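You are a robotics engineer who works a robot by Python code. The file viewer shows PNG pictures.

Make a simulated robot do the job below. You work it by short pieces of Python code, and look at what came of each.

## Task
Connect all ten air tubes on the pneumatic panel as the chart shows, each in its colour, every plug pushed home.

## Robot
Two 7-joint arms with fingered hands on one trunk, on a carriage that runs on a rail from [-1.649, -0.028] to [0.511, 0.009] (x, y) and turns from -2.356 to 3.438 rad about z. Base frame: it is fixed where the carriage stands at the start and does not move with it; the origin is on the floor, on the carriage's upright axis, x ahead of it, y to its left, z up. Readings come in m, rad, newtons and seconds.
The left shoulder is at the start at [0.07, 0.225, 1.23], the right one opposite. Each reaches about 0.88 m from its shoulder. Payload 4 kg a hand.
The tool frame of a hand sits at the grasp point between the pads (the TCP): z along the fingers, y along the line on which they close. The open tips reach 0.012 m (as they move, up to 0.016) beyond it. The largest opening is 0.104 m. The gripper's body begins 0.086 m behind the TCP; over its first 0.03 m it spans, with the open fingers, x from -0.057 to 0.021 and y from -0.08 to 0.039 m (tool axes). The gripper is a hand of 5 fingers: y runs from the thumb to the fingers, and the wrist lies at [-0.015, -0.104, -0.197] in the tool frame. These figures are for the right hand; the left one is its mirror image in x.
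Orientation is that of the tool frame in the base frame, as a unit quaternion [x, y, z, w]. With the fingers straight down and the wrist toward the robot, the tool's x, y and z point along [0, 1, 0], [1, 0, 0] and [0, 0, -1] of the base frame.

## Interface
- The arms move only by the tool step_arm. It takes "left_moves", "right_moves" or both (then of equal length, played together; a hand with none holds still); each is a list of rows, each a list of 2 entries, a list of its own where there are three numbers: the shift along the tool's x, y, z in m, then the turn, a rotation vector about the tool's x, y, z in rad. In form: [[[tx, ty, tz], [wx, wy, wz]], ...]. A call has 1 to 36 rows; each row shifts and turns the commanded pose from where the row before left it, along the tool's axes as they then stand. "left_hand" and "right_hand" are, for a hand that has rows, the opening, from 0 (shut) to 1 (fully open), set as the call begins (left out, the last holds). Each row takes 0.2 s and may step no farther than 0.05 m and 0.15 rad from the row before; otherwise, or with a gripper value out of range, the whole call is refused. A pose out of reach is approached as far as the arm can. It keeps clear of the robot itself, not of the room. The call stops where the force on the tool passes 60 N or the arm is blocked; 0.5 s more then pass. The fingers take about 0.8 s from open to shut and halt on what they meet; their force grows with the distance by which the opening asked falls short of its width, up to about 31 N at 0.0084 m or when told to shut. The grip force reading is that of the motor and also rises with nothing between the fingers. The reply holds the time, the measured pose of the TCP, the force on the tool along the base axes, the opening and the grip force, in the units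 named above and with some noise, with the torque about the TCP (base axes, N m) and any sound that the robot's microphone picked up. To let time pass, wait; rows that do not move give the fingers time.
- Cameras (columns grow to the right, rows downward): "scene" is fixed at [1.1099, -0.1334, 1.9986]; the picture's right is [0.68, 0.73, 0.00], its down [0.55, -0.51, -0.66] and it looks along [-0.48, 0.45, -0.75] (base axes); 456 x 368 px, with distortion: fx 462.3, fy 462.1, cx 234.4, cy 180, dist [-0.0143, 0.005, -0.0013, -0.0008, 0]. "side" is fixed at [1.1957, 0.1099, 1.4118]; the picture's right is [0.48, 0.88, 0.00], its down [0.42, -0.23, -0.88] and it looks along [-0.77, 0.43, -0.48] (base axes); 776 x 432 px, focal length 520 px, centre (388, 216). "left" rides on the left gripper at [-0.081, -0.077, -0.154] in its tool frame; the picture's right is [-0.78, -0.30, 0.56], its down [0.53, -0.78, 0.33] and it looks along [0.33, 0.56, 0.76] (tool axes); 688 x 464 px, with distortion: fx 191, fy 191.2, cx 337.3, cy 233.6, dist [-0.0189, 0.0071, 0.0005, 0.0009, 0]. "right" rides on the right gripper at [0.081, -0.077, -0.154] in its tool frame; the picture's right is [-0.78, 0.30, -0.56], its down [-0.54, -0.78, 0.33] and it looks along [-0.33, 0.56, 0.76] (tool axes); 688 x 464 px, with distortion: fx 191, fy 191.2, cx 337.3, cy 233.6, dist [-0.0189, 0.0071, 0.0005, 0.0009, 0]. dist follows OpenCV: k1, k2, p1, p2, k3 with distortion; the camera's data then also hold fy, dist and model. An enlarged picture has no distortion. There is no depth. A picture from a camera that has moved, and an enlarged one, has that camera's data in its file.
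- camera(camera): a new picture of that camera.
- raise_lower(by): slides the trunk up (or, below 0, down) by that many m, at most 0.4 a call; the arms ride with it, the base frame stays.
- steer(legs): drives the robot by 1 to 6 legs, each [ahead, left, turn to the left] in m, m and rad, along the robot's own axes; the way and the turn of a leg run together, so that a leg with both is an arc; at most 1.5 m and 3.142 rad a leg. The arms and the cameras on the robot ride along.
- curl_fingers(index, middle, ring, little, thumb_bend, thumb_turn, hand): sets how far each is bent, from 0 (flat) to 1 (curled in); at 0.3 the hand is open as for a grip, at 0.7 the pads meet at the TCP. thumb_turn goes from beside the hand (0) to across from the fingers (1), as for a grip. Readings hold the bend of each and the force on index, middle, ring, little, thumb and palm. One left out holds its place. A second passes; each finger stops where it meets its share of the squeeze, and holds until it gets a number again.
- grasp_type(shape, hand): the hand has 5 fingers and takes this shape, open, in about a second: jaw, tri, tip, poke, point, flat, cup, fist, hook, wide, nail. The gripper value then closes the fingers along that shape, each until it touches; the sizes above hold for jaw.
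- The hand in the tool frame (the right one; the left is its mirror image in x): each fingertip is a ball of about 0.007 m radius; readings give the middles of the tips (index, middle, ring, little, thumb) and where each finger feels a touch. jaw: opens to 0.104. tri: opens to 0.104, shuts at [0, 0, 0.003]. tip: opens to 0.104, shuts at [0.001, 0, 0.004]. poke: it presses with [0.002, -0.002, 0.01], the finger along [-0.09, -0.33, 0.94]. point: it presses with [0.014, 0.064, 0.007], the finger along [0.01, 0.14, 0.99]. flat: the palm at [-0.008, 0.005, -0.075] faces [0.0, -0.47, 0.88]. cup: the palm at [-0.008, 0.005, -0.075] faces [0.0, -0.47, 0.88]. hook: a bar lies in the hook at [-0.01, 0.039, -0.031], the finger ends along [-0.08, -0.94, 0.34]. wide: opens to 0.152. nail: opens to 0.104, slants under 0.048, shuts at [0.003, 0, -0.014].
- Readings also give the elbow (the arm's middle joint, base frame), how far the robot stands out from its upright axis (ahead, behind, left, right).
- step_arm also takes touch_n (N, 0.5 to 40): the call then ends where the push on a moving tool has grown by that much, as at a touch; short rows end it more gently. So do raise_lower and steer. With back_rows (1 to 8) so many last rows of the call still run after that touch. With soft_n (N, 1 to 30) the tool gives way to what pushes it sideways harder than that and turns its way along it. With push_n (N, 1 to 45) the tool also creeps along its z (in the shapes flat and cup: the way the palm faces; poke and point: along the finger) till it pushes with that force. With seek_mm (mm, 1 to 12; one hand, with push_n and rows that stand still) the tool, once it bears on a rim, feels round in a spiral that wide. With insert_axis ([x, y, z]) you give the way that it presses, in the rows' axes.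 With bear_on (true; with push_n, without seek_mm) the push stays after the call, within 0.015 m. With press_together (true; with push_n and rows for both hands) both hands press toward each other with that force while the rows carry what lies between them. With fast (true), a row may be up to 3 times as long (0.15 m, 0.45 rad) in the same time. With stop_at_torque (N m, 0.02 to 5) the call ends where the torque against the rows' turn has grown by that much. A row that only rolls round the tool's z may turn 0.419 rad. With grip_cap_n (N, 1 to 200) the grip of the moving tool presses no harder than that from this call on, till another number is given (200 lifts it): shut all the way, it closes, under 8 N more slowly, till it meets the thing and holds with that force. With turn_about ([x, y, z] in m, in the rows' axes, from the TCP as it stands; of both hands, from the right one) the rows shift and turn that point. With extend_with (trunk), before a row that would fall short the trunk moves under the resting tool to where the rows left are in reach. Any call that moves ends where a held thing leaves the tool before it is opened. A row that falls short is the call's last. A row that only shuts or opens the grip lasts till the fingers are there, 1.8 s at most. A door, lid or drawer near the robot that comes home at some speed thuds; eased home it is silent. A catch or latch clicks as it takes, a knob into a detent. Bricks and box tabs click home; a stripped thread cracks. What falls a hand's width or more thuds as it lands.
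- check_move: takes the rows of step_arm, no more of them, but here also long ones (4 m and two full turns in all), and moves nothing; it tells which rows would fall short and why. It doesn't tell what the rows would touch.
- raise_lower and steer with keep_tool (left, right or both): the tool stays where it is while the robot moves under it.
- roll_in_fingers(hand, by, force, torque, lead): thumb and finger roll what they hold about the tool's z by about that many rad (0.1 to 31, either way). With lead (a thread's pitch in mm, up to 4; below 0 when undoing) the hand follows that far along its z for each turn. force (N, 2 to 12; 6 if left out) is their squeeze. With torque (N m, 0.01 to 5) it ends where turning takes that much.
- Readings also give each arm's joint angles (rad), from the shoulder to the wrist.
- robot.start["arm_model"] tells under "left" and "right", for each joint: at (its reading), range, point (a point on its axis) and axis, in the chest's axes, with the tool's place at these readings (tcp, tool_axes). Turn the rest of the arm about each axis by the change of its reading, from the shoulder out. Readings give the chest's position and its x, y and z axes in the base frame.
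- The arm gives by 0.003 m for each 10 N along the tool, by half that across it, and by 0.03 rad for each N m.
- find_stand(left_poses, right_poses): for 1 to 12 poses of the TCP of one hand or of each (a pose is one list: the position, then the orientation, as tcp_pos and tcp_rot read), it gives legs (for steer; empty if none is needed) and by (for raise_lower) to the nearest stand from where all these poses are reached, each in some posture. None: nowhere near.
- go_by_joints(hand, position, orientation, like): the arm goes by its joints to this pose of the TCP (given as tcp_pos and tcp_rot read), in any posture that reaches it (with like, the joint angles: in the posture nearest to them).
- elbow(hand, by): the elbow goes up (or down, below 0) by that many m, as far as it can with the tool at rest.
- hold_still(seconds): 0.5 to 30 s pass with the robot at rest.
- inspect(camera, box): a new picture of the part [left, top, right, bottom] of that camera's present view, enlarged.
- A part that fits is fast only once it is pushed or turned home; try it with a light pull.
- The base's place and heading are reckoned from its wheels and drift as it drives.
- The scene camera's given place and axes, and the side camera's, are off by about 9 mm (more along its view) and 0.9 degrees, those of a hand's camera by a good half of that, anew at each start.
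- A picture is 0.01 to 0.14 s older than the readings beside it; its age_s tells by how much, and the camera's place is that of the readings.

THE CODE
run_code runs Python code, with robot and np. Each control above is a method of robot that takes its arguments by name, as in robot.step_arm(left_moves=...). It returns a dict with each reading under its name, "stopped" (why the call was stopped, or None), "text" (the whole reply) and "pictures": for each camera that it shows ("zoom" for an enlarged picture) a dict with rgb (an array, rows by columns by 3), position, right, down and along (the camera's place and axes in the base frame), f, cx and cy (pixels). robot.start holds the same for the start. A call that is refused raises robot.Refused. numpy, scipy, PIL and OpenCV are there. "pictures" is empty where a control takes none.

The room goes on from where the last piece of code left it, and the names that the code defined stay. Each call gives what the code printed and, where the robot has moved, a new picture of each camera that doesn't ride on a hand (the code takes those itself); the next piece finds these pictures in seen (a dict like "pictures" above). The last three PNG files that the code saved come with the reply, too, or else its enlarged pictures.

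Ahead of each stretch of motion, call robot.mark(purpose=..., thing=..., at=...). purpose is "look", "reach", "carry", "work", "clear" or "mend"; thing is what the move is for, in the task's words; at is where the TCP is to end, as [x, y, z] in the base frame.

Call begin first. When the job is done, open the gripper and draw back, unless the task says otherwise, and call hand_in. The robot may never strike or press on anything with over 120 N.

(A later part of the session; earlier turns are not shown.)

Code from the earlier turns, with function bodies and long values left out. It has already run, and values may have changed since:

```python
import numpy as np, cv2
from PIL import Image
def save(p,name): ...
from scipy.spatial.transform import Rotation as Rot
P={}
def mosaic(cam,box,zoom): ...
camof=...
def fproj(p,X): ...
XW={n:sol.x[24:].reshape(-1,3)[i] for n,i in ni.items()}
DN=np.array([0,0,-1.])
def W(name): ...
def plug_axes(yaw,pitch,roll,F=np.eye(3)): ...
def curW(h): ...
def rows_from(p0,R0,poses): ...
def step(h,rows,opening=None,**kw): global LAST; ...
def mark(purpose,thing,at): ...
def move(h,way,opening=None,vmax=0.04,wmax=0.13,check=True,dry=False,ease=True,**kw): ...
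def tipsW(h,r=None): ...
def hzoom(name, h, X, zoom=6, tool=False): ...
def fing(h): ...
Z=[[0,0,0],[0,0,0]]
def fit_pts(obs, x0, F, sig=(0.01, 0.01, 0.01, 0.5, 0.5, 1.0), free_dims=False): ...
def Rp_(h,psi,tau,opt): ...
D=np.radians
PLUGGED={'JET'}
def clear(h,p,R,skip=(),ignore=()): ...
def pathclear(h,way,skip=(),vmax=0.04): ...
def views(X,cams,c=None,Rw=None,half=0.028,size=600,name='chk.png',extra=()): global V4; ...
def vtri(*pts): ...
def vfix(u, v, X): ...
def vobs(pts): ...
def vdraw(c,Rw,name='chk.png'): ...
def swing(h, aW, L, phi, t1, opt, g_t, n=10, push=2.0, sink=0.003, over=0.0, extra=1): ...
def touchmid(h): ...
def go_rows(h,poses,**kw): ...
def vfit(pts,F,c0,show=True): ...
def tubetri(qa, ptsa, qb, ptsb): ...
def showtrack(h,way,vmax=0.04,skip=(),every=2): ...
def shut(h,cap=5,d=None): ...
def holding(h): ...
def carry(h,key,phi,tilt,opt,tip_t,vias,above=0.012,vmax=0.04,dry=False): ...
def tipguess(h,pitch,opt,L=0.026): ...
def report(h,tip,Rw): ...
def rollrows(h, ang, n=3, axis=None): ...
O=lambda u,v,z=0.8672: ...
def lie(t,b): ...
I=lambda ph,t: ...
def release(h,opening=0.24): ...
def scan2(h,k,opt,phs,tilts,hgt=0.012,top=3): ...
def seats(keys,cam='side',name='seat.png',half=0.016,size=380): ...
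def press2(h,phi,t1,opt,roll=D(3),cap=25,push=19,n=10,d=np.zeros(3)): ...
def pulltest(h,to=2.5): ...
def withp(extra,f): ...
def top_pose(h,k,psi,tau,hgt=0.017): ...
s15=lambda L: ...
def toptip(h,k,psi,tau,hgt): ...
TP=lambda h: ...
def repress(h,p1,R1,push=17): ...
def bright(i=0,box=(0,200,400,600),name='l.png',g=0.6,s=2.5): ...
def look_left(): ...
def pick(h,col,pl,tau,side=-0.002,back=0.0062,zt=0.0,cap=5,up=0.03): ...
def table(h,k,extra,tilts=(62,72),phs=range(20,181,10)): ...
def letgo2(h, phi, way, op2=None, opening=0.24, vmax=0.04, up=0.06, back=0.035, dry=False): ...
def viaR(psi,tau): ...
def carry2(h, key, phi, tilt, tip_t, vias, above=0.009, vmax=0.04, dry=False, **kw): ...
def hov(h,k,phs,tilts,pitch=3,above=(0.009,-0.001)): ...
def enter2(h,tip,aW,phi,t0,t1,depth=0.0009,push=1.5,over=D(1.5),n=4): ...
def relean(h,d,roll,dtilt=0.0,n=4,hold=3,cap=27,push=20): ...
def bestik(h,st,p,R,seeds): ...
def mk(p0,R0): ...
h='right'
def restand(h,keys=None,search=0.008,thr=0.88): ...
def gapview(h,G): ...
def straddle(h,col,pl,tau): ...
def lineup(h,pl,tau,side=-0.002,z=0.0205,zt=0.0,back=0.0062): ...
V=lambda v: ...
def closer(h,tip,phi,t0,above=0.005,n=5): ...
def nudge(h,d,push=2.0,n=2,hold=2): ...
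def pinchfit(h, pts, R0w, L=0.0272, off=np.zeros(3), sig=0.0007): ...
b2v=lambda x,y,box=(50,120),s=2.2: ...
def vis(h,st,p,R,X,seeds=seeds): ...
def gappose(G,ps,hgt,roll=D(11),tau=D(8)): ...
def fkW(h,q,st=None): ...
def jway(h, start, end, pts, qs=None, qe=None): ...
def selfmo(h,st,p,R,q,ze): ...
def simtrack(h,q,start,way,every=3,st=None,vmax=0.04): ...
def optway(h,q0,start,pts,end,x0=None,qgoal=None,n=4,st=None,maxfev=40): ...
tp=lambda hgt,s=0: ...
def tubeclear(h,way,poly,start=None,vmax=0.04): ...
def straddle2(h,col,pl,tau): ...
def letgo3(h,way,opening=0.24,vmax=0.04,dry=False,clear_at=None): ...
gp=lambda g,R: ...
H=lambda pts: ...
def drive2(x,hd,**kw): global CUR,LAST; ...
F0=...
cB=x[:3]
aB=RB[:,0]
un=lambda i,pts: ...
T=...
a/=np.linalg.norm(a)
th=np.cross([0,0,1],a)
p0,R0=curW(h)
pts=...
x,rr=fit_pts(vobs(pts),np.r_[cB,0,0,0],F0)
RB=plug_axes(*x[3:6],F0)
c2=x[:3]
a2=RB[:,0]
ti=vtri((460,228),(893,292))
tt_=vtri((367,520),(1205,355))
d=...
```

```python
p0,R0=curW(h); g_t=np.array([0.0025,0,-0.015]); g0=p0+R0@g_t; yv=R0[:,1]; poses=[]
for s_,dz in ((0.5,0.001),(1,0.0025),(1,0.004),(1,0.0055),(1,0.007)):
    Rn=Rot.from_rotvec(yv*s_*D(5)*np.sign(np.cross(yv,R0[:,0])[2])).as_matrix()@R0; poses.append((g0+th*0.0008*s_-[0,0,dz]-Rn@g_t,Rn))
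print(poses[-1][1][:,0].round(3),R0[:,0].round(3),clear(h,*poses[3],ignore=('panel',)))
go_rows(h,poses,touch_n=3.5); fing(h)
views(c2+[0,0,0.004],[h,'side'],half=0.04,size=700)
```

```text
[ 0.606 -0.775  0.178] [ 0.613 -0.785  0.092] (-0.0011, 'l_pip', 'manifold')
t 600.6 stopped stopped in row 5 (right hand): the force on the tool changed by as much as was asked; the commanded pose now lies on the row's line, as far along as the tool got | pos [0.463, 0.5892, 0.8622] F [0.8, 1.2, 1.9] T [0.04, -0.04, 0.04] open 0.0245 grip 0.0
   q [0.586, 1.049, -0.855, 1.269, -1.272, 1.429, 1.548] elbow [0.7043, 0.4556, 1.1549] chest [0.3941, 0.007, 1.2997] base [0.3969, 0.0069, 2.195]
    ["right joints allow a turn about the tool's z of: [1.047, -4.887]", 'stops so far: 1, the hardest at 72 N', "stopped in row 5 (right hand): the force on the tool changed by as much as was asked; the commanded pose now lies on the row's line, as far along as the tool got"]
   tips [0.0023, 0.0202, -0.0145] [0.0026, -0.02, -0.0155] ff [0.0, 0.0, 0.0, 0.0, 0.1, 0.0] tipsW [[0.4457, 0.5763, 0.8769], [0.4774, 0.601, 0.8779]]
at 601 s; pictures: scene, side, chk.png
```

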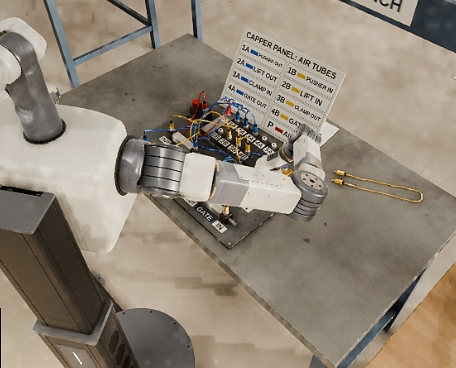

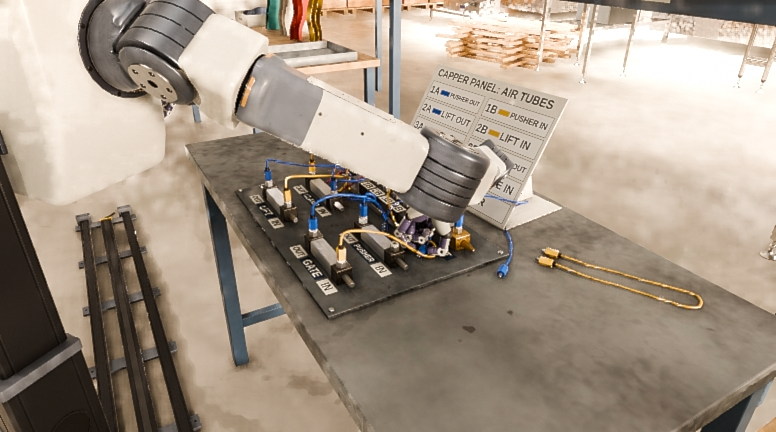

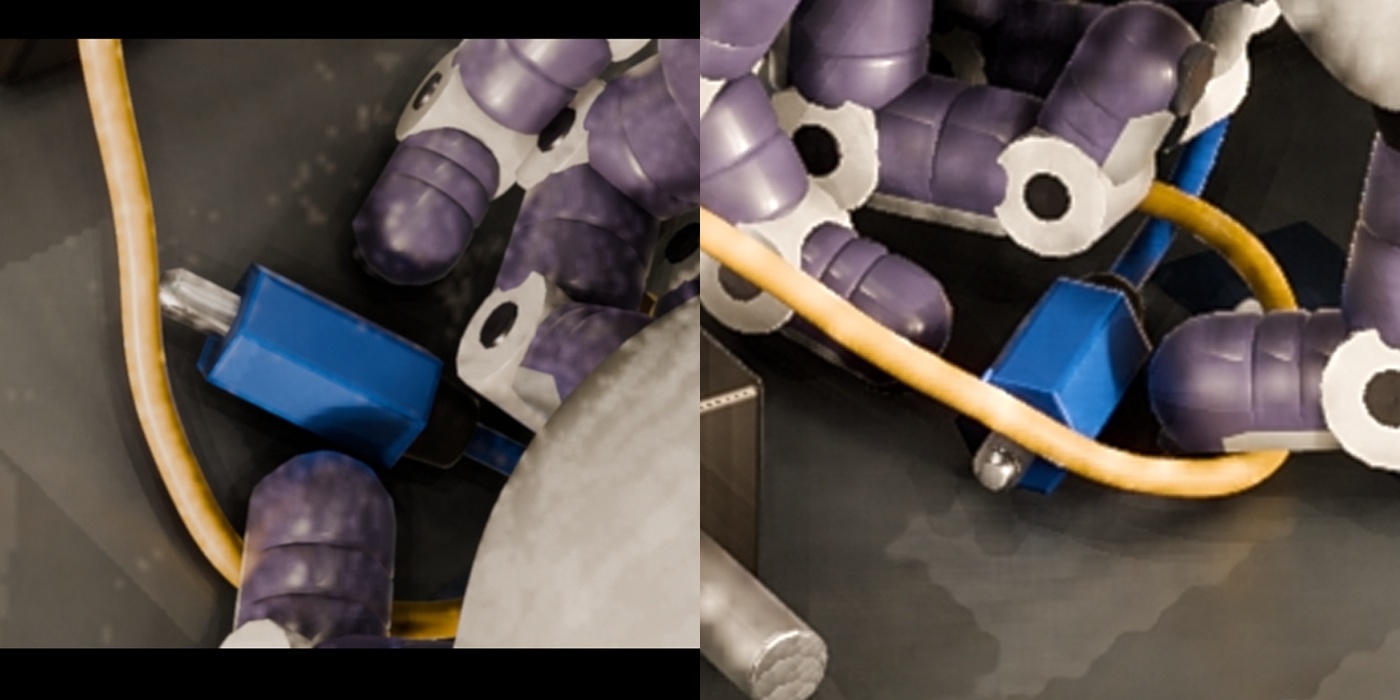

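```python
p0,R0=curW(h); piv=tipsW(h)[4]+th*0.010; ax=a*np.sign(np.cross(a,-th)[2]*-1); Q=Rot.from_rotvec(ax*D(2)).as_matrix()
print('index dz',(Q@(tipsW(h)[0]-piv)+piv-tipsW(h)[0]).round(4))
rows=rows_from(p0,R0,[(piv+Q@(p0-piv)-a*0.001,Q@R0)])+[Z]*4
step(h,rows,opening=0,grip_cap_n=5,push_n=3,insert_axis=[float(v) for v in R0.T@DN]); fing(h); print(holding(h))
views(c2+[0,0,0.004],[h,'side'],half=0.04,size=700)
```

```text
index dz [ 0.0001  0.     -0.0018]
t 602.1 stopped None | pos [0.4627, 0.5908, 0.8625] F [0.9, 0.0, 3.3] T [0.01, 0.0, 0.01] open 0.009 grip 5.1
   q [0.597, 1.051, -0.866, 1.286, -1.306, 1.421, 1.578] elbow [0.703, 0.4562, 1.1582] chest [0.3941, 0.0068, 1.2998] base [0.3969, 0.0069, 2.195]
    ['right_touch: [[0.0035, 0.0062, -0.0131], -, -, -, [0.0027, -0.0087, -0.0122]]', "right joints allow a turn about the tool's z of: [1.047, -4.887]", 'stops so far: 1, the hardest at 72 N']
   tips [0.0031, 0.0106, -0.013] [0.0024, -0.0152, -0.0149] ff [6.2, 0.0, 0.0, 0.0, 7.6, 0.0] tipsW [[0.4532, 0.5827, 0.8754], [0.4728, 0.5994, 0.8781]]
True
at 602 s; pictures: scene, side, chk.png
```

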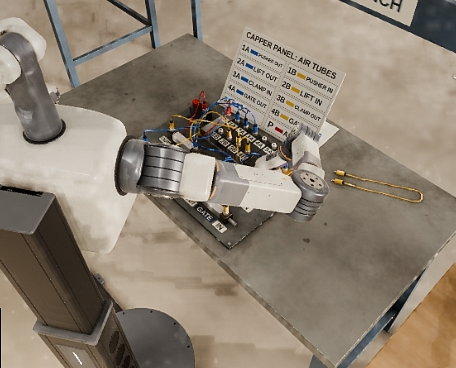

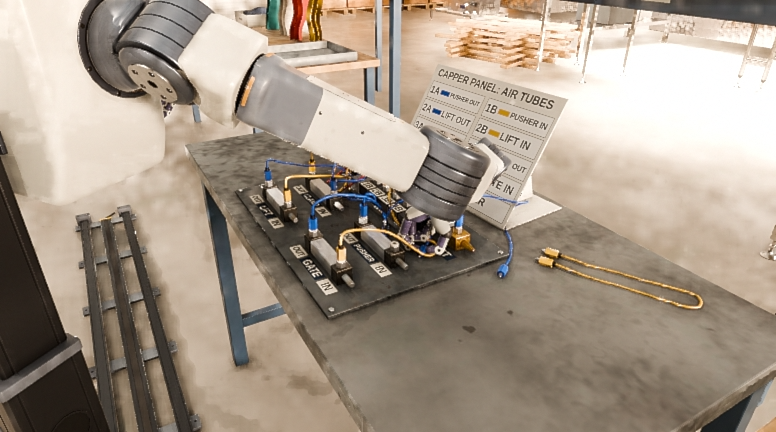

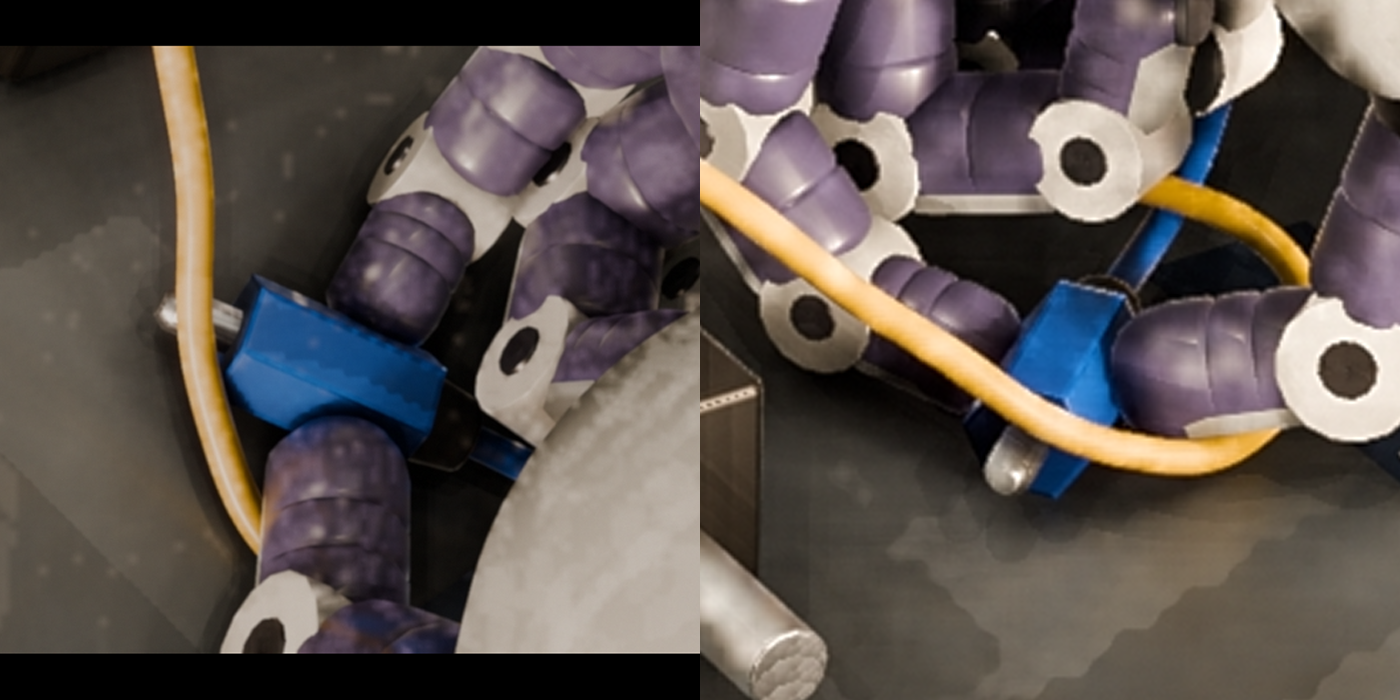

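```python
p0,R0=curW(h); KEY='4A'; CARRY='blue plug to 4A'
mark('carry',CARRY,XW[KEY]+[-0.015,0.003,0.03])
go_rows(h,[(p0-a*s_+[0,0,z],R0) for s_,z in ((0.002,0.004),(0.006,0.010),(0.009,0.019),(0.010,0.029),(0.010,0.038))]); fing(h); print(holding(h))
views(curW(h)[0]+[0,0,0.012],[h,'side'],half=0.05,size=700)
```

```text
t 603.8 stopped None | pos [0.4552, 0.5975, 0.8979] F [0.1, -0.2, -0.5] T [-0.03, -0.01, 0.02] open 0.0086 grip 5.0
   q [0.648, 1.079, -0.852, 1.335, -1.293, 1.473, 1.639] elbow [0.7048, 0.459, 1.171] chest [0.394, 0.0073, 1.2998] base [0.3969, 0.0069, 2.195]
    ['right_touch: [[0.0032, 0.0062, -0.0135], -, -, -, [0.0017, -0.0091, -0.0121]]', "right joints allow a turn about the tool's z of: [1.047, -5.061]", 'stops so far: 1, the hardest at 72 N']
   tips [0.0027, 0.0093, -0.0128] [0.0028, -0.0146, -0.0145] ff [5.6, 0.1, 0.0, 0.0, 5.1, 0.1] tipsW [[0.4465, 0.5905, 0.9106], [0.4651, 0.6054, 0.9132]]
True
at 604 s; pictures: scene, side, chk.png
```

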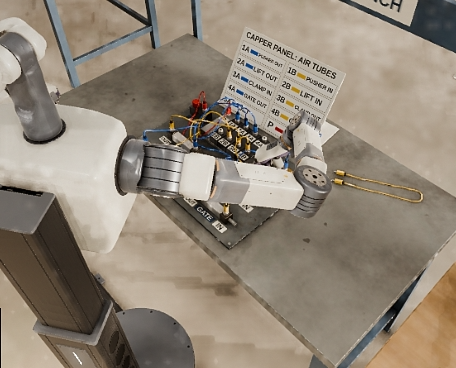

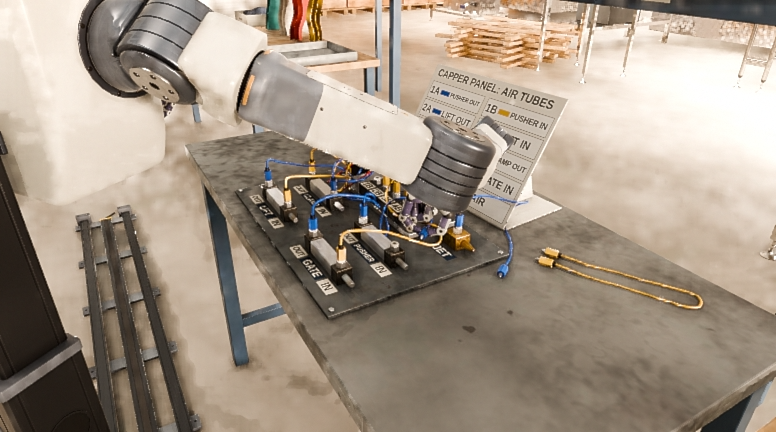

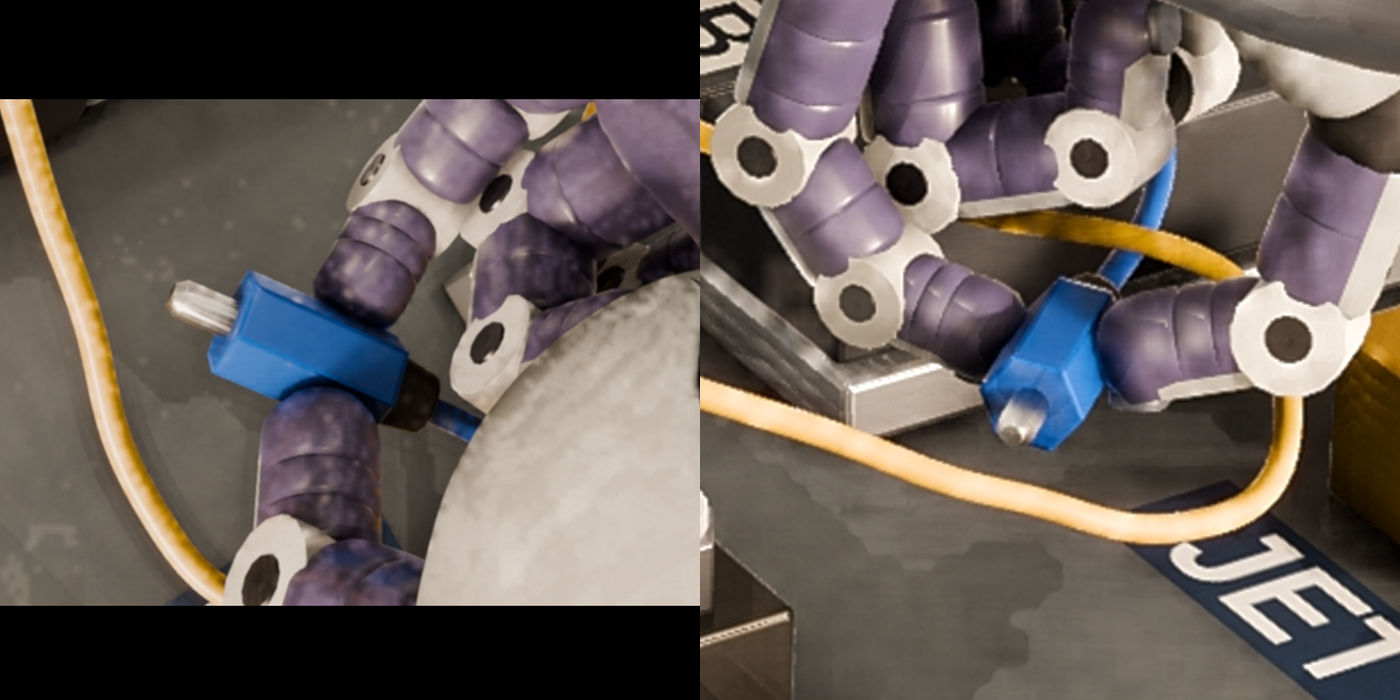

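```python
way=[V((0.468,0.585,0.95,308,14)),V((0.505,0.555,1.01,312,14))]
print(pathclear(h,way)); showtrack(h,way,every=2)
move(h,way,vmax=0.025,opening=0,grip_cap_n=8); fing(h); print(holding(h))
P['md']=mosaic('side',[300,140,490,290],6); camof['md']='side'; save(P['md'],'md.png')
hzoom('h2',h,np.array([0.45,0.59,0.93]),zoom=2.2); Image.fromarray(cv2.resize(W('h2')['rgb'],None,fx=1.6,fy=1.6,interpolation=cv2.INTER_CUBIC)).save('r.png')
```

```text
(0.0232, 'r_pip', 'manifold', 0)
0 [0.456 0.595 0.91 ] (0.0232, 'r_pip', 'manifold') [ 0.68  1.1  -0.89  1.35 -1.26  1.48  1.66] 0.0 0.52 [0.71 0.46 1.18]
2 [0.473 0.581 0.962] (0.0577, 't_ip', 'pJET') [ 0.76  1.21 -0.94  1.44 -1.15  1.55  1.71] 0.0 0.45 [0.73 0.46 1.21]
4 [0.499 0.56  1.003] (0.1006, 'i_dip', 'pPUSHER_IN') [ 0.8   1.34 -0.97  1.58 -1.07  1.58  1.71] 0.0 0.43 [0.76 0.45 1.24]
5 [0.505 0.555 1.01 ] (0.1072, 'i_dip', 'pPUSHER_IN') [ 0.81  1.37 -0.98  1.61 -1.05  1.58  1.71] 0.0 0.43 [0.76 0.44 1.25]
t 606.0 stopped None | pos [0.5069, 0.5566, 1.0106] F [-0.1, -0.1, 0.5] T [-0.02, 0.02, -0.01] open 0.0079 grip 8.1
   q [0.653, 1.335, -0.782, 1.595, -1.091, 1.627, 1.721] elbow [0.7622, 0.4422, 1.2341] chest [0.3941, 0.0073, 1.2998] base [0.3969, 0.0069, 2.195]
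    ['right_touch: [[0.0031, 0.0052, -0.0131], -, -, -, [0.0019, -0.009, -0.0129]]', "right joints allow a turn about the tool's z of: [1.222, -4.887]", 'stops so far: 1, the hardest at 72 N']
   tips [0.0027, 0.0093, -0.0128] [0.0014, -0.0136, -0.0152] ff [8.9, 0.1, 0.0, 0.0, 8.3, 0.0] tipsW [[0.4985, 0.5503, 1.0237], [0.5143, 0.567, 1.0256]]
True
at 606 s; pictures: scene, side, md.png, r.png
```

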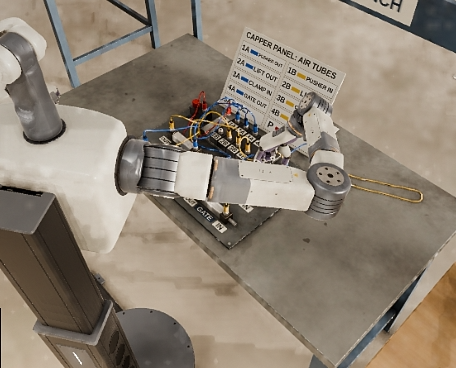

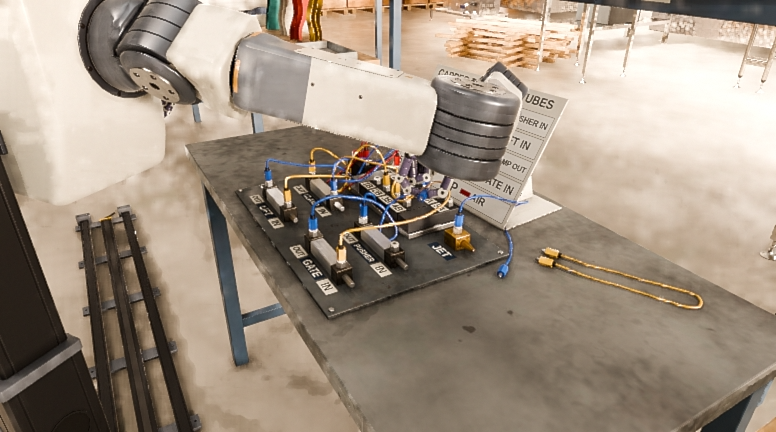

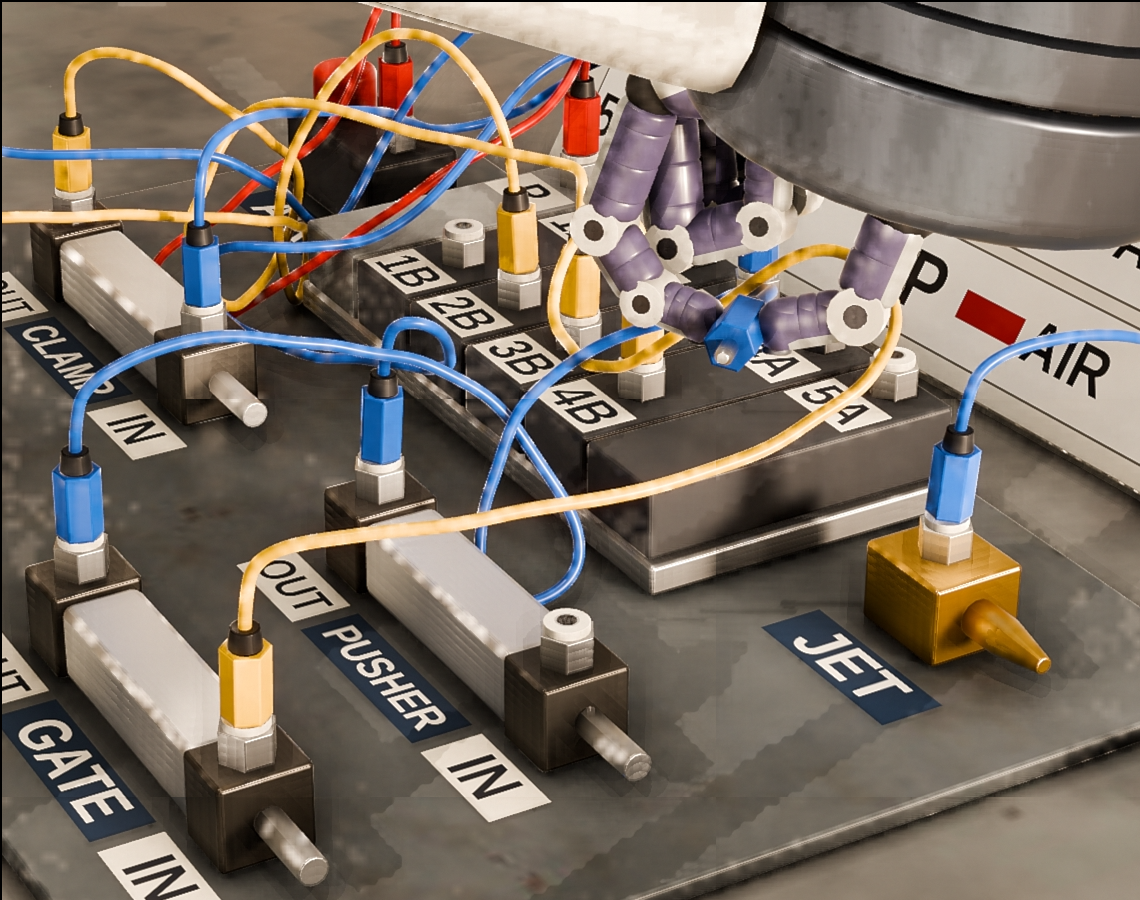

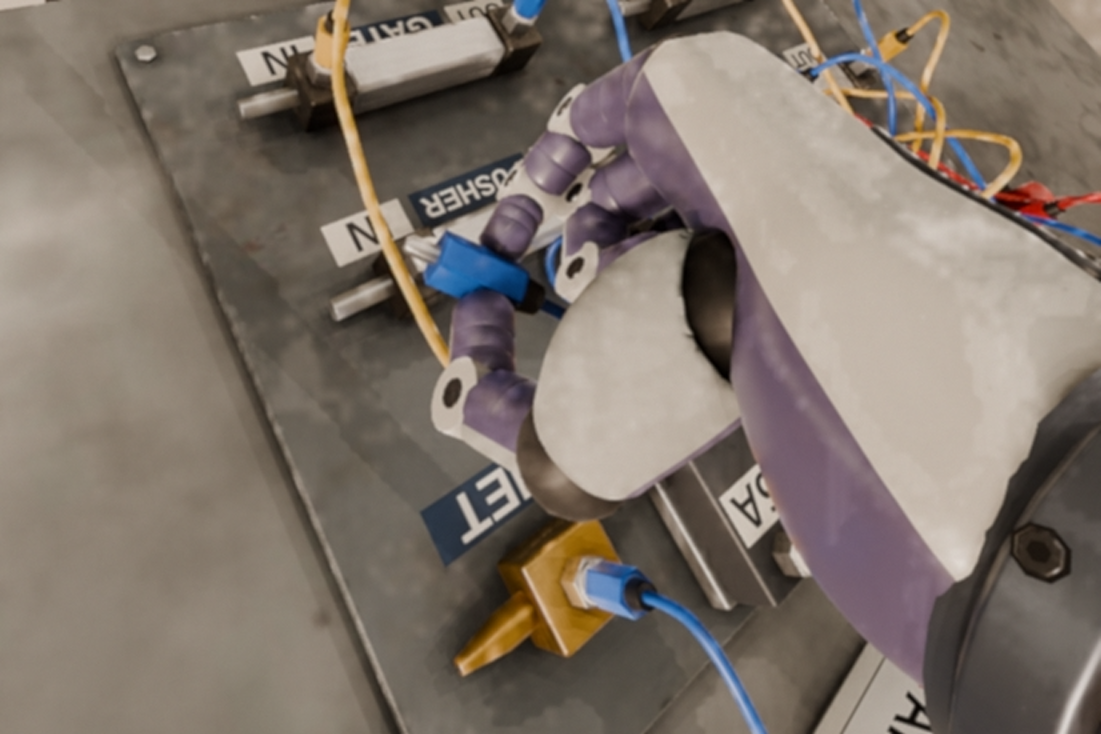

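```python
views(np.array([0.49,0.575,1.01]),['side','scene','left'],half=0.07,size=600)
p,R=curW(h); g=p+R@touchmid(h); ap=R@Rp_(h,0,D(10),1).T@np.array([1,0,0]); print(g,ap)
q=V4['qs'][0]; M=V4['Ms'][0]
for s_ in (0.014,0.03,0.05,0.07,0.09): print(s_,(fproj(q,g-ap*s_)[0]*M[0,0]+M[:,2]).round())
```

```text
[0.5067 0.5579 1.0238] [ 0.667  -0.7417  0.0712]
0.014 [295. 268.]
0.03 [313. 245.]
0.05 [335. 217.]
0.07 [356. 190.]
0.09 [377. 164.]
at 606 s; pictures: chk.png
```

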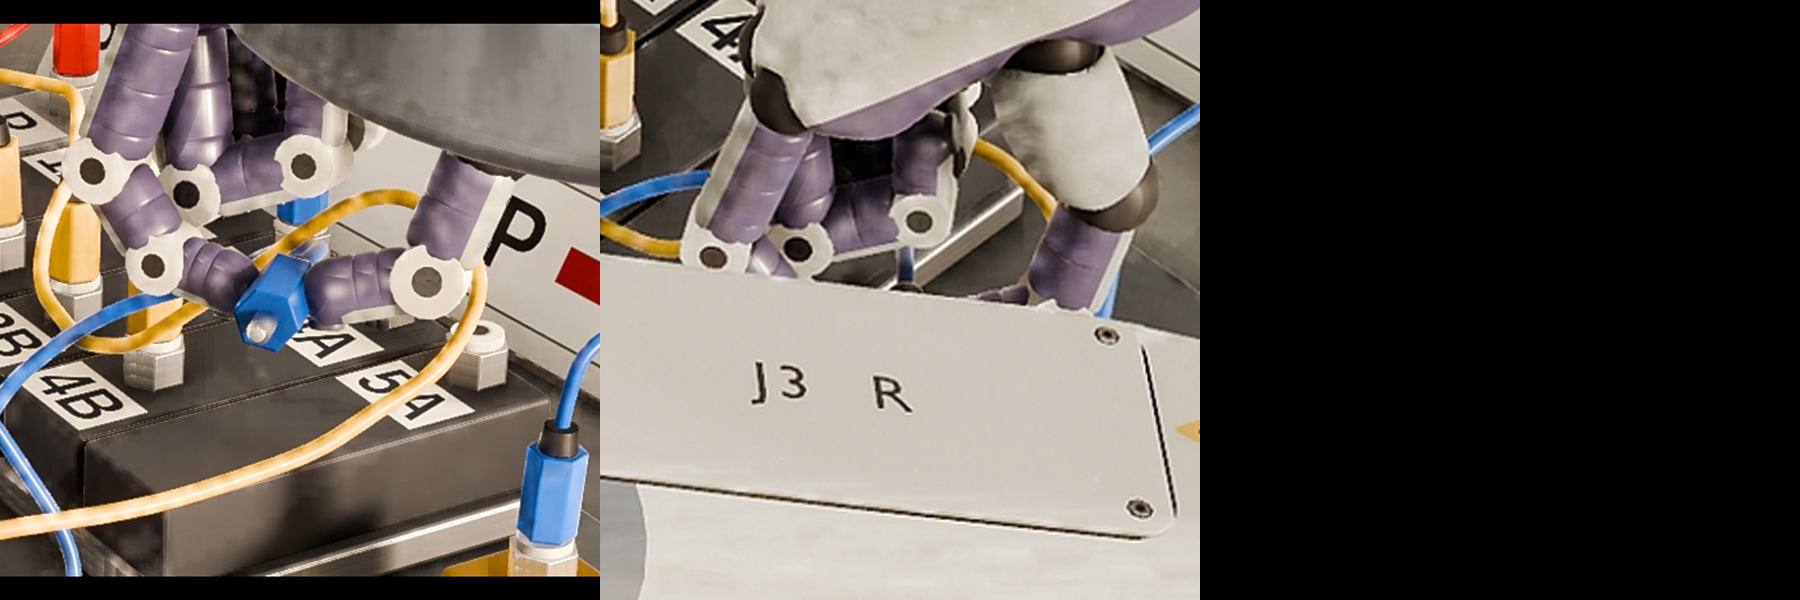

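```python
un=lambda i,pts:[tuple((np.array([u%V4['size'],v])-V4['Ms'][i][:,2])/V4['Ms'][i][0,0]) for u,v in pts]
sidepoly=[(110,345),(150,335),(200,305),(260,265),(300,235),(340,208),(380,195),(415,200),(455,230),(480,275),(470,325),(430,375),(350,425)]
T=tubetri(V4['qs'][1],un(1,[(610,228),(645,243),(680,247),(980,147),(1010,165),(1035,188),(1052,210)]),V4['qs'][0],un(0,[(40,230),(48,290),(75,330)]+sidepoly))
for x_ in T: print(x_[:3].round(3),'behind pinch',round(-(x_[:3]-g)@ap*1000),'thumb side',round(-(x_[:3]-g)@R[:,1]*1000),'dz',round((x_[2]-g[2])*1000),round(x_[3]*1000,1))
T=tubetri(V4['qs'][1],un(1,[(610,200),(650,186),(705,181)]),V4['qs'][0],un(0,[(5,400),(30,360),(70,325),(120,305),(180,295)]))
for x_ in T: print('blue',x_[:3].round(3),round(x_[3]*1000,1))
```

```text
[0.391 0.577 0.957] behind pinch 96 thumb side -73 dz -67 0.1
[0.403 0.577 0.961] behind pinch 88 thumb side -64 dz -63 0.1
[0.414 0.578 0.967] behind pinch 81 thumb side -55 dz -57 0.0
[0.474 0.617 1.021] behind pinch 65 thumb side 15 dz -3 0.1
[0.457 0.65  0.979] behind pinch 104 thumb side 24 dz -45 0.0
[0.477 0.636 0.996] behind pinch 79 thumb side 30 dz -28 0.0
[0.491 0.625 1.006] behind pinch 62 thumb side 34 dz -18 0.1
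blue [0.387 0.581 0.961] 0.0
blue [0.393 0.589 0.965] 0.1
blue [0.405 0.595 0.971] 0.5
at 606 s; pictures: none, as the robot has not moved
```

```python
PHI=D(169)
vias=[(0.51,0.585,1.055,318,4),(0.485,0.645,1.075,330,-20),(0.425,0.695,1.055,341,-42),(0.355,0.712,1.01,347,-57)]
carry2(h,KEY,PHI,D(64),tipguess(h,8,1),vias,dry=True); hov(h,KEY,[165,169,173],[64,72],pitch=8); scan2(h,KEY,1,[165,169,173],[72],top=4)
```

```text
path clear (0.0225, 'i_tip', 'p3A', 14)
0 [0.508 0.563 1.024] (0.1211, 'l_dip', 'pJET') [ 0.69  1.36 -0.8   1.6  -1.07  1.63  1.68] 0.0 0.37 [0.76 0.44 1.24]
2 [0.509 0.594 1.06 ] (0.1393, 't_tip', 'pJET') [ 0.78  1.4  -0.79  1.58 -1.04  1.64  1.49] 0.0 0.36 [0.77 0.44 1.26]
4 [0.496 0.626 1.073] (0.1373, 't_tip', 'pJET') [ 0.82  1.4  -0.79  1.52 -1.    1.6   1.24] 0.0 0.41 [0.77 0.44 1.26]
6 [0.476 0.657 1.074] (0.1301, 'i_tip', 'pJET') [ 0.84  1.36 -0.8   1.42 -0.95  1.56  0.97] 0.0 0.45 [0.76 0.45 1.25]
8 [0.439 0.688 1.061] (0.1149, 'i_tip', 'pJET') [ 0.87  1.24 -0.83  1.25 -0.9   1.54  0.68] 0.0 0.46 [0.73 0.46 1.23]
10 [0.385 0.708 1.031] (0.1011, 'i_dip', 'p4B') [ 0.88  1.08 -0.85  1.05 -0.83  1.53  0.39] 0.0 0.48 [0.69 0.48 1.2 ]
12 [0.315 0.711 0.989] (0.0399, 'i_tip', 'p3A') [ 0.88  0.87 -0.88  0.82 -0.78  1.53  0.11] 0.0 0.48 [0.63 0.49 1.16]
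14 [0.313 0.71  0.953] (0.0225, 'i_tip', 'p3A') [ 0.88  0.8  -0.92  0.68 -0.75  1.56 -0.02] 0.0 0.45 [0.61 0.49 1.15]
15 rows; check: every row is in reach
right fingertips at the last pose, as now bent (base frame): [[0.325, 0.698, 0.956], [0.363, 0.703, 0.986], [0.362, 0.705, 1.004], [0.362, 0.706, 1.018], [0.331, 0.722, 0.958]]
165 64 [(21.8, 'i_tip', 'p3A'), (24.1, 'i_pip', 'p4B')] [(20.4, 'i_tip', 'p3A'), (21.3, 'i_pip', 'p4B')]
165 72 [(23.4, 'i_pip', 'p4B'), (25.2, 'i_tip', 'p3A')] [(20.3, 'i_pip', 'p4B'), (23.8, 'i_tip', 'p3A')]
169 64 [(22.5, 'i_tip', 'p3A'), (25.2, 'i_pip', 'p4B')] [(21.1, 'i_tip', 'p3A'), (22.3, 'i_pip', 'p4B')]
169 72 [(25.1, 'i_pip', 'p4B'), (25.9, 'i_tip', 'p3A')] [(22.0, 'i_pip', 'p4B'), (24.5, 'i_tip', 'p3A')]
173 64 [(23.1, 'i_tip', 'p3A'), (26.6, 'i_pip', 'p4B')] [(21.8, 'i_tip', 'p3A'), (23.7, 'i_pip', 'p4B')]
173 72 [(26.6, 'i_tip', 'p3A'), (27.1, 'i_pip', 'p4B')] [(24.0, 'i_pip', 'p4B'), (25.2, 'i_tip', 'p3A')]
4A 165 72 [(14.9, 'cam', 'panel'), (17.3, 't_meta', 'p5A'), (17.8, 'i_dip', 'manifold'), (20.0, 'i_pip', 'p4B')]
4A 169 72 [(17.8, 'i_dip', 'manifold'), (18.0, 'cam', 'panel'), (18.3, 't_meta', 'p5A'), (22.4, 'i_pip', 'p4B')]
4A 173 72 [(17.8, 'i_dip', 'manifold'), (19.6, 't_meta', 'p5A'), (22.8, 'cam', 'table'), (24.5, 'cam', 'panel')]
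at 606 s; pictures: scene, side
```

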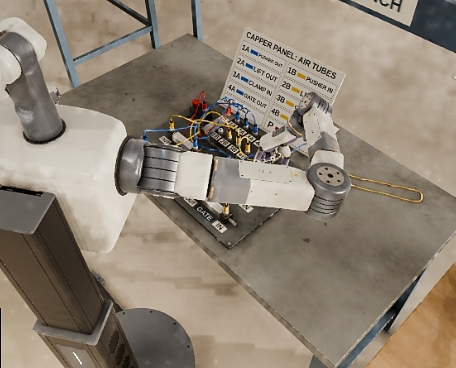

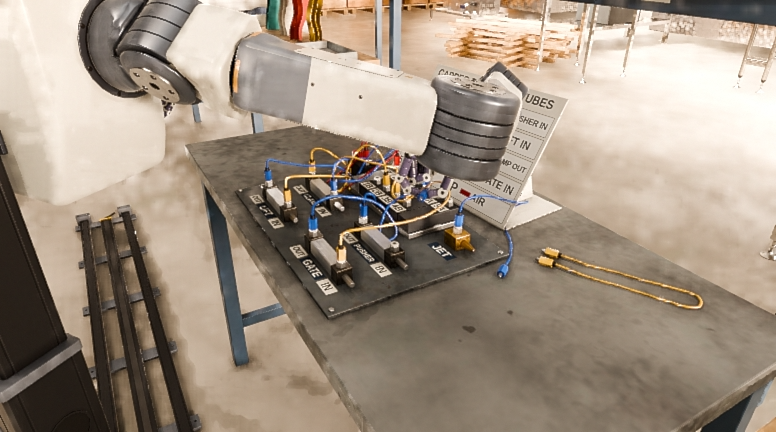

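```python
PHI=D(171)
move(h,[V(v) for v in vias[:3]],vmax=0.025); fing(h); print(holding(h))
P['md']=mosaic('side',[300,110,520,290],5); camof['md']='side'; save(P['md'],'md.png')
hzoom('h2',h,np.array([0.42,0.64,1.0]),zoom=1.8); Image.fromarray(cv2.resize(W('h2')['rgb'],None,fx=1.6,fy=1.6,interpolation=cv2.INTER_CUBIC)).save('r.png')
```

```text
t 608.7 stopped None | pos [0.4254, 0.6963, 1.0528] F [0.2, 0.1, -0.9] T [0.03, 0.0, -0.01] open 0.008 grip 8.3
   q [0.737, 1.14, -0.59, 1.201, -1.002, 1.6, 0.632] elbow [0.7146, 0.4644, 1.1949] chest [0.394, 0.0073, 1.2998] base [0.3969, 0.0069, 2.195]
    ['right_touch: [[0.003, 0.0054, -0.0141], -, -, -, [0.0027, -0.0089, -0.0122]]', "right joints allow a turn about the tool's z of: [5.061, -3.142]", 'stops so far: 1, the hardest at 72 N']
   tips [0.0026, 0.0097, -0.0142] [0.0014, -0.0136, -0.0152] ff [9.2, 0.0, 0.1, 0.0, 8.4, 0.0] tipsW [[0.4316, 0.6826, 1.0615], [0.4389, 0.7047, 1.0632]]
True
at 609 s; pictures: scene, side, md.png, r.png
```

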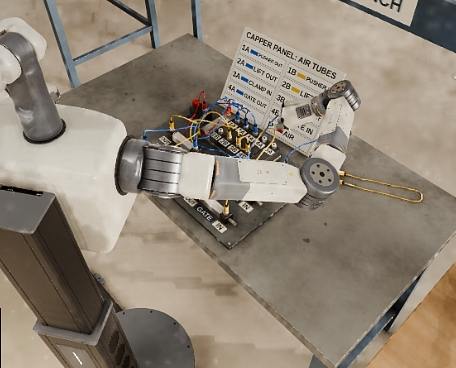

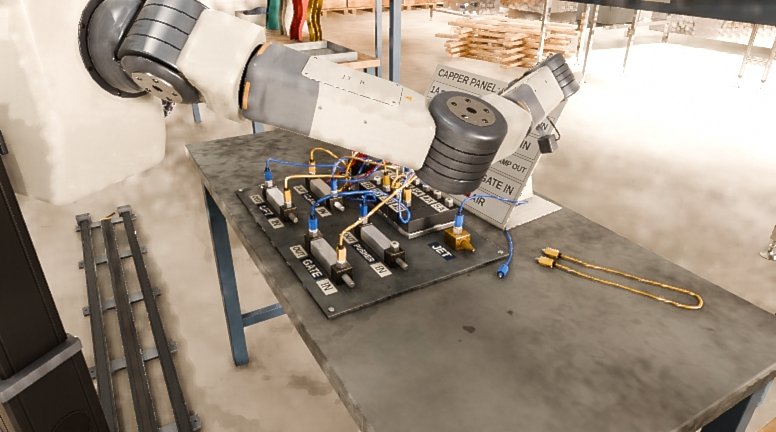

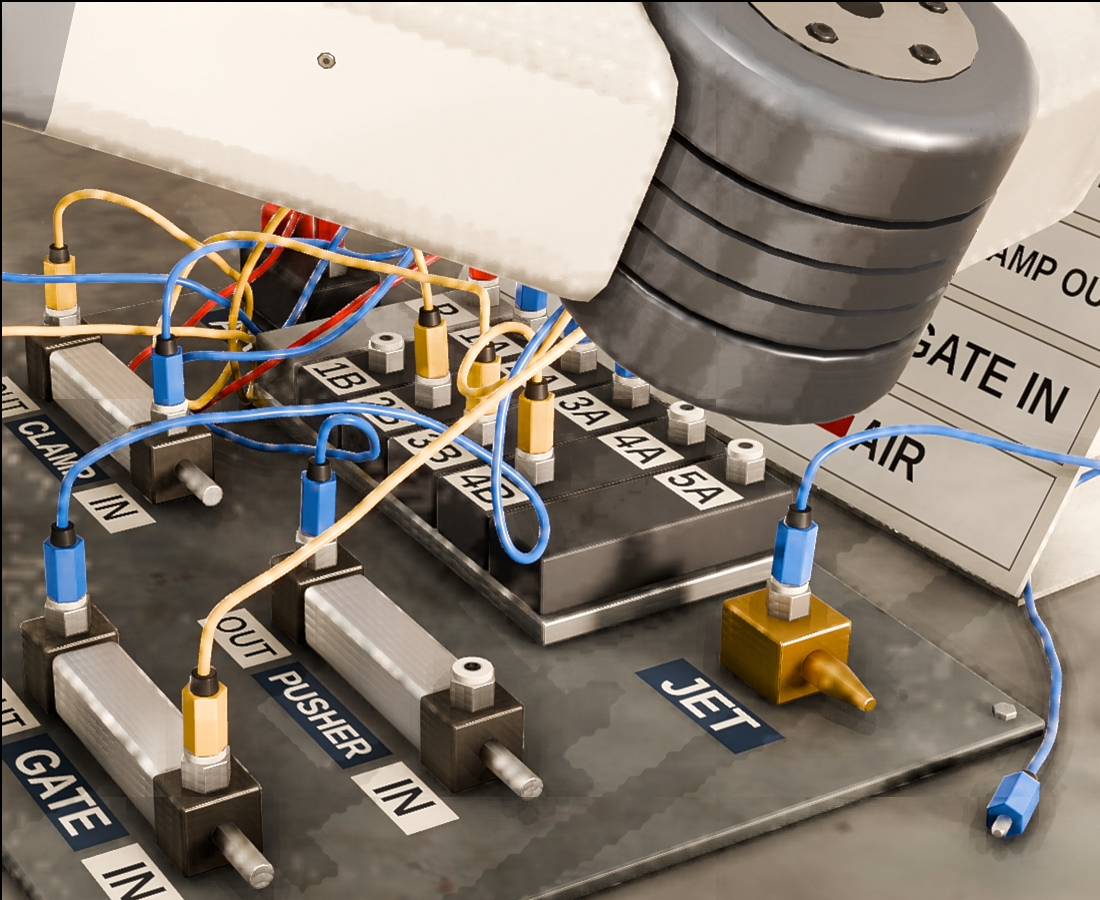

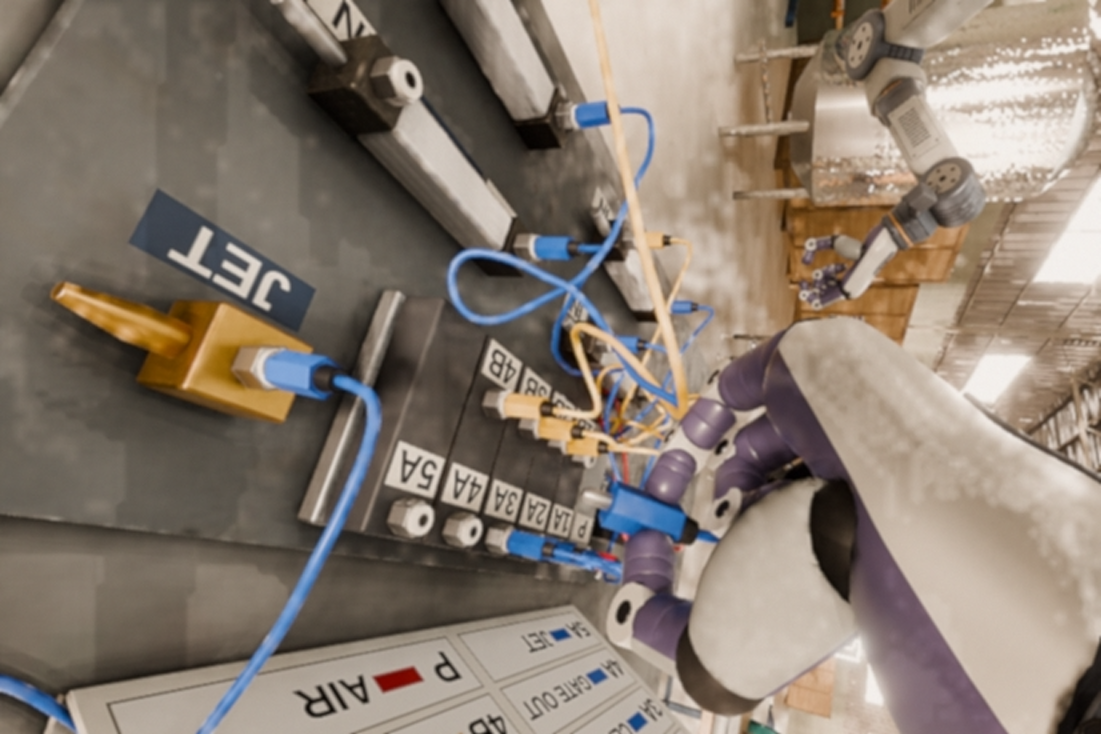

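```python
import inspect as _i
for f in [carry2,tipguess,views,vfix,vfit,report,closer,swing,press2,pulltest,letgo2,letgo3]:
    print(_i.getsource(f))
print(KEY,np.degrees(PHI),curW(h)[0],sorted(PLUGGED))
```

```text
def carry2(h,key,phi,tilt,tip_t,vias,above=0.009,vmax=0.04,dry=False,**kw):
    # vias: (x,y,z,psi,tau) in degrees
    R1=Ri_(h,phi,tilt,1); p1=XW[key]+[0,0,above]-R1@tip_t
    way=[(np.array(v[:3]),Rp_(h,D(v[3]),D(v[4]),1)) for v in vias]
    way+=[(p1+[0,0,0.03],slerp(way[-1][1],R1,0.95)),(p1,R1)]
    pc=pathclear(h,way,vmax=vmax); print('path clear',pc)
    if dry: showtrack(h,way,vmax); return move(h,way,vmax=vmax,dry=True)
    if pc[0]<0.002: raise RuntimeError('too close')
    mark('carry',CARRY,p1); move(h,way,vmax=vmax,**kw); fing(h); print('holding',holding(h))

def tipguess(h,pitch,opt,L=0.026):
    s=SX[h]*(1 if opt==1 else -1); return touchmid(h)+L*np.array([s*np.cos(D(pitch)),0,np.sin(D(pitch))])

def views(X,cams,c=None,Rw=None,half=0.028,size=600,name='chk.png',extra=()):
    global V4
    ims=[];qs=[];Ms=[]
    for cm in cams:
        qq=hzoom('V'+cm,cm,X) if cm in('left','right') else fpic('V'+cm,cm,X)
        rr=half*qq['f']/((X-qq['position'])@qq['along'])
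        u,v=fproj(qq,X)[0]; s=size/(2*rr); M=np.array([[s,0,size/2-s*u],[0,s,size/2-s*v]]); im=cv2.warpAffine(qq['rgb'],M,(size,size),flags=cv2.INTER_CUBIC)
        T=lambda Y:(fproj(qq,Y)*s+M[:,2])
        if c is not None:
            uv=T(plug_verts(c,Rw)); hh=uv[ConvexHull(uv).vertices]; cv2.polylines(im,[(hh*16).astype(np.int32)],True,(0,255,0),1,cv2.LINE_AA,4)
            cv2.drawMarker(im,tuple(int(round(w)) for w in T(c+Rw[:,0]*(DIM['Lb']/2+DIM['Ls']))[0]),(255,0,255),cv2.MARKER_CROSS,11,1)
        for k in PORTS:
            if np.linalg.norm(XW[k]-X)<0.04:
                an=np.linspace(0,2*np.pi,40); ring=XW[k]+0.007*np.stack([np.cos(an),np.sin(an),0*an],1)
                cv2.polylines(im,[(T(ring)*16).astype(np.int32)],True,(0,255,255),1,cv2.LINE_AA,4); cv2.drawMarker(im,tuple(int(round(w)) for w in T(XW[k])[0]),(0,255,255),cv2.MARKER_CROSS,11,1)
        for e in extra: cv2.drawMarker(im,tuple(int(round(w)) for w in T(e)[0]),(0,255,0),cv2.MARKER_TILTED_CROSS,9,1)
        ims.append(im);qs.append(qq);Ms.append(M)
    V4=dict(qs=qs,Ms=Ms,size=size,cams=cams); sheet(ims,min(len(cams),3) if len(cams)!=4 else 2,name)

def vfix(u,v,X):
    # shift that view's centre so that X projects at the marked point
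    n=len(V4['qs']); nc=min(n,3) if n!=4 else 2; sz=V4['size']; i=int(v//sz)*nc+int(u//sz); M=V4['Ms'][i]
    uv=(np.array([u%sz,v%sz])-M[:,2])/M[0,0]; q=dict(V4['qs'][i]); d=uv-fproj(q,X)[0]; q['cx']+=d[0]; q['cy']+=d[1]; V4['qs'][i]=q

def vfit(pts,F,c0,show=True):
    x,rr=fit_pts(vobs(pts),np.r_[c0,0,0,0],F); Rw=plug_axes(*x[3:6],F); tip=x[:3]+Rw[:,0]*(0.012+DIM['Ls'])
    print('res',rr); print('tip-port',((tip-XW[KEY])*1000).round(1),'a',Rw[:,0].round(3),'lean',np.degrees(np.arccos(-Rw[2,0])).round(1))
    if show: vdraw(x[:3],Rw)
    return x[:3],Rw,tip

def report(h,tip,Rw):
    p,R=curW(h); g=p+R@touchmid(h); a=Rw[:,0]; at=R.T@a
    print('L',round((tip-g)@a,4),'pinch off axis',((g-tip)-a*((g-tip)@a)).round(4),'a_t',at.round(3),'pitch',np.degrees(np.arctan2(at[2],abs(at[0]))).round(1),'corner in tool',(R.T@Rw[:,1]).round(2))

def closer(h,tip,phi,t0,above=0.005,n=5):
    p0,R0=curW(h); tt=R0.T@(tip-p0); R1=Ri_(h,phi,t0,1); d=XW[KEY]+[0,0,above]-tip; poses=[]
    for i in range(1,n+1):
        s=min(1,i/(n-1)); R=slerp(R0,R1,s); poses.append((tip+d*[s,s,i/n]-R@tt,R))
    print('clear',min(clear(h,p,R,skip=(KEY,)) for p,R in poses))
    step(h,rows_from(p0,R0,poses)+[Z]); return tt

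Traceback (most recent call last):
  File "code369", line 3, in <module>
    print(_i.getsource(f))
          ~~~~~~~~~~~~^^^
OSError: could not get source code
at 609 s; pictures: none, as the robot has not moved
```

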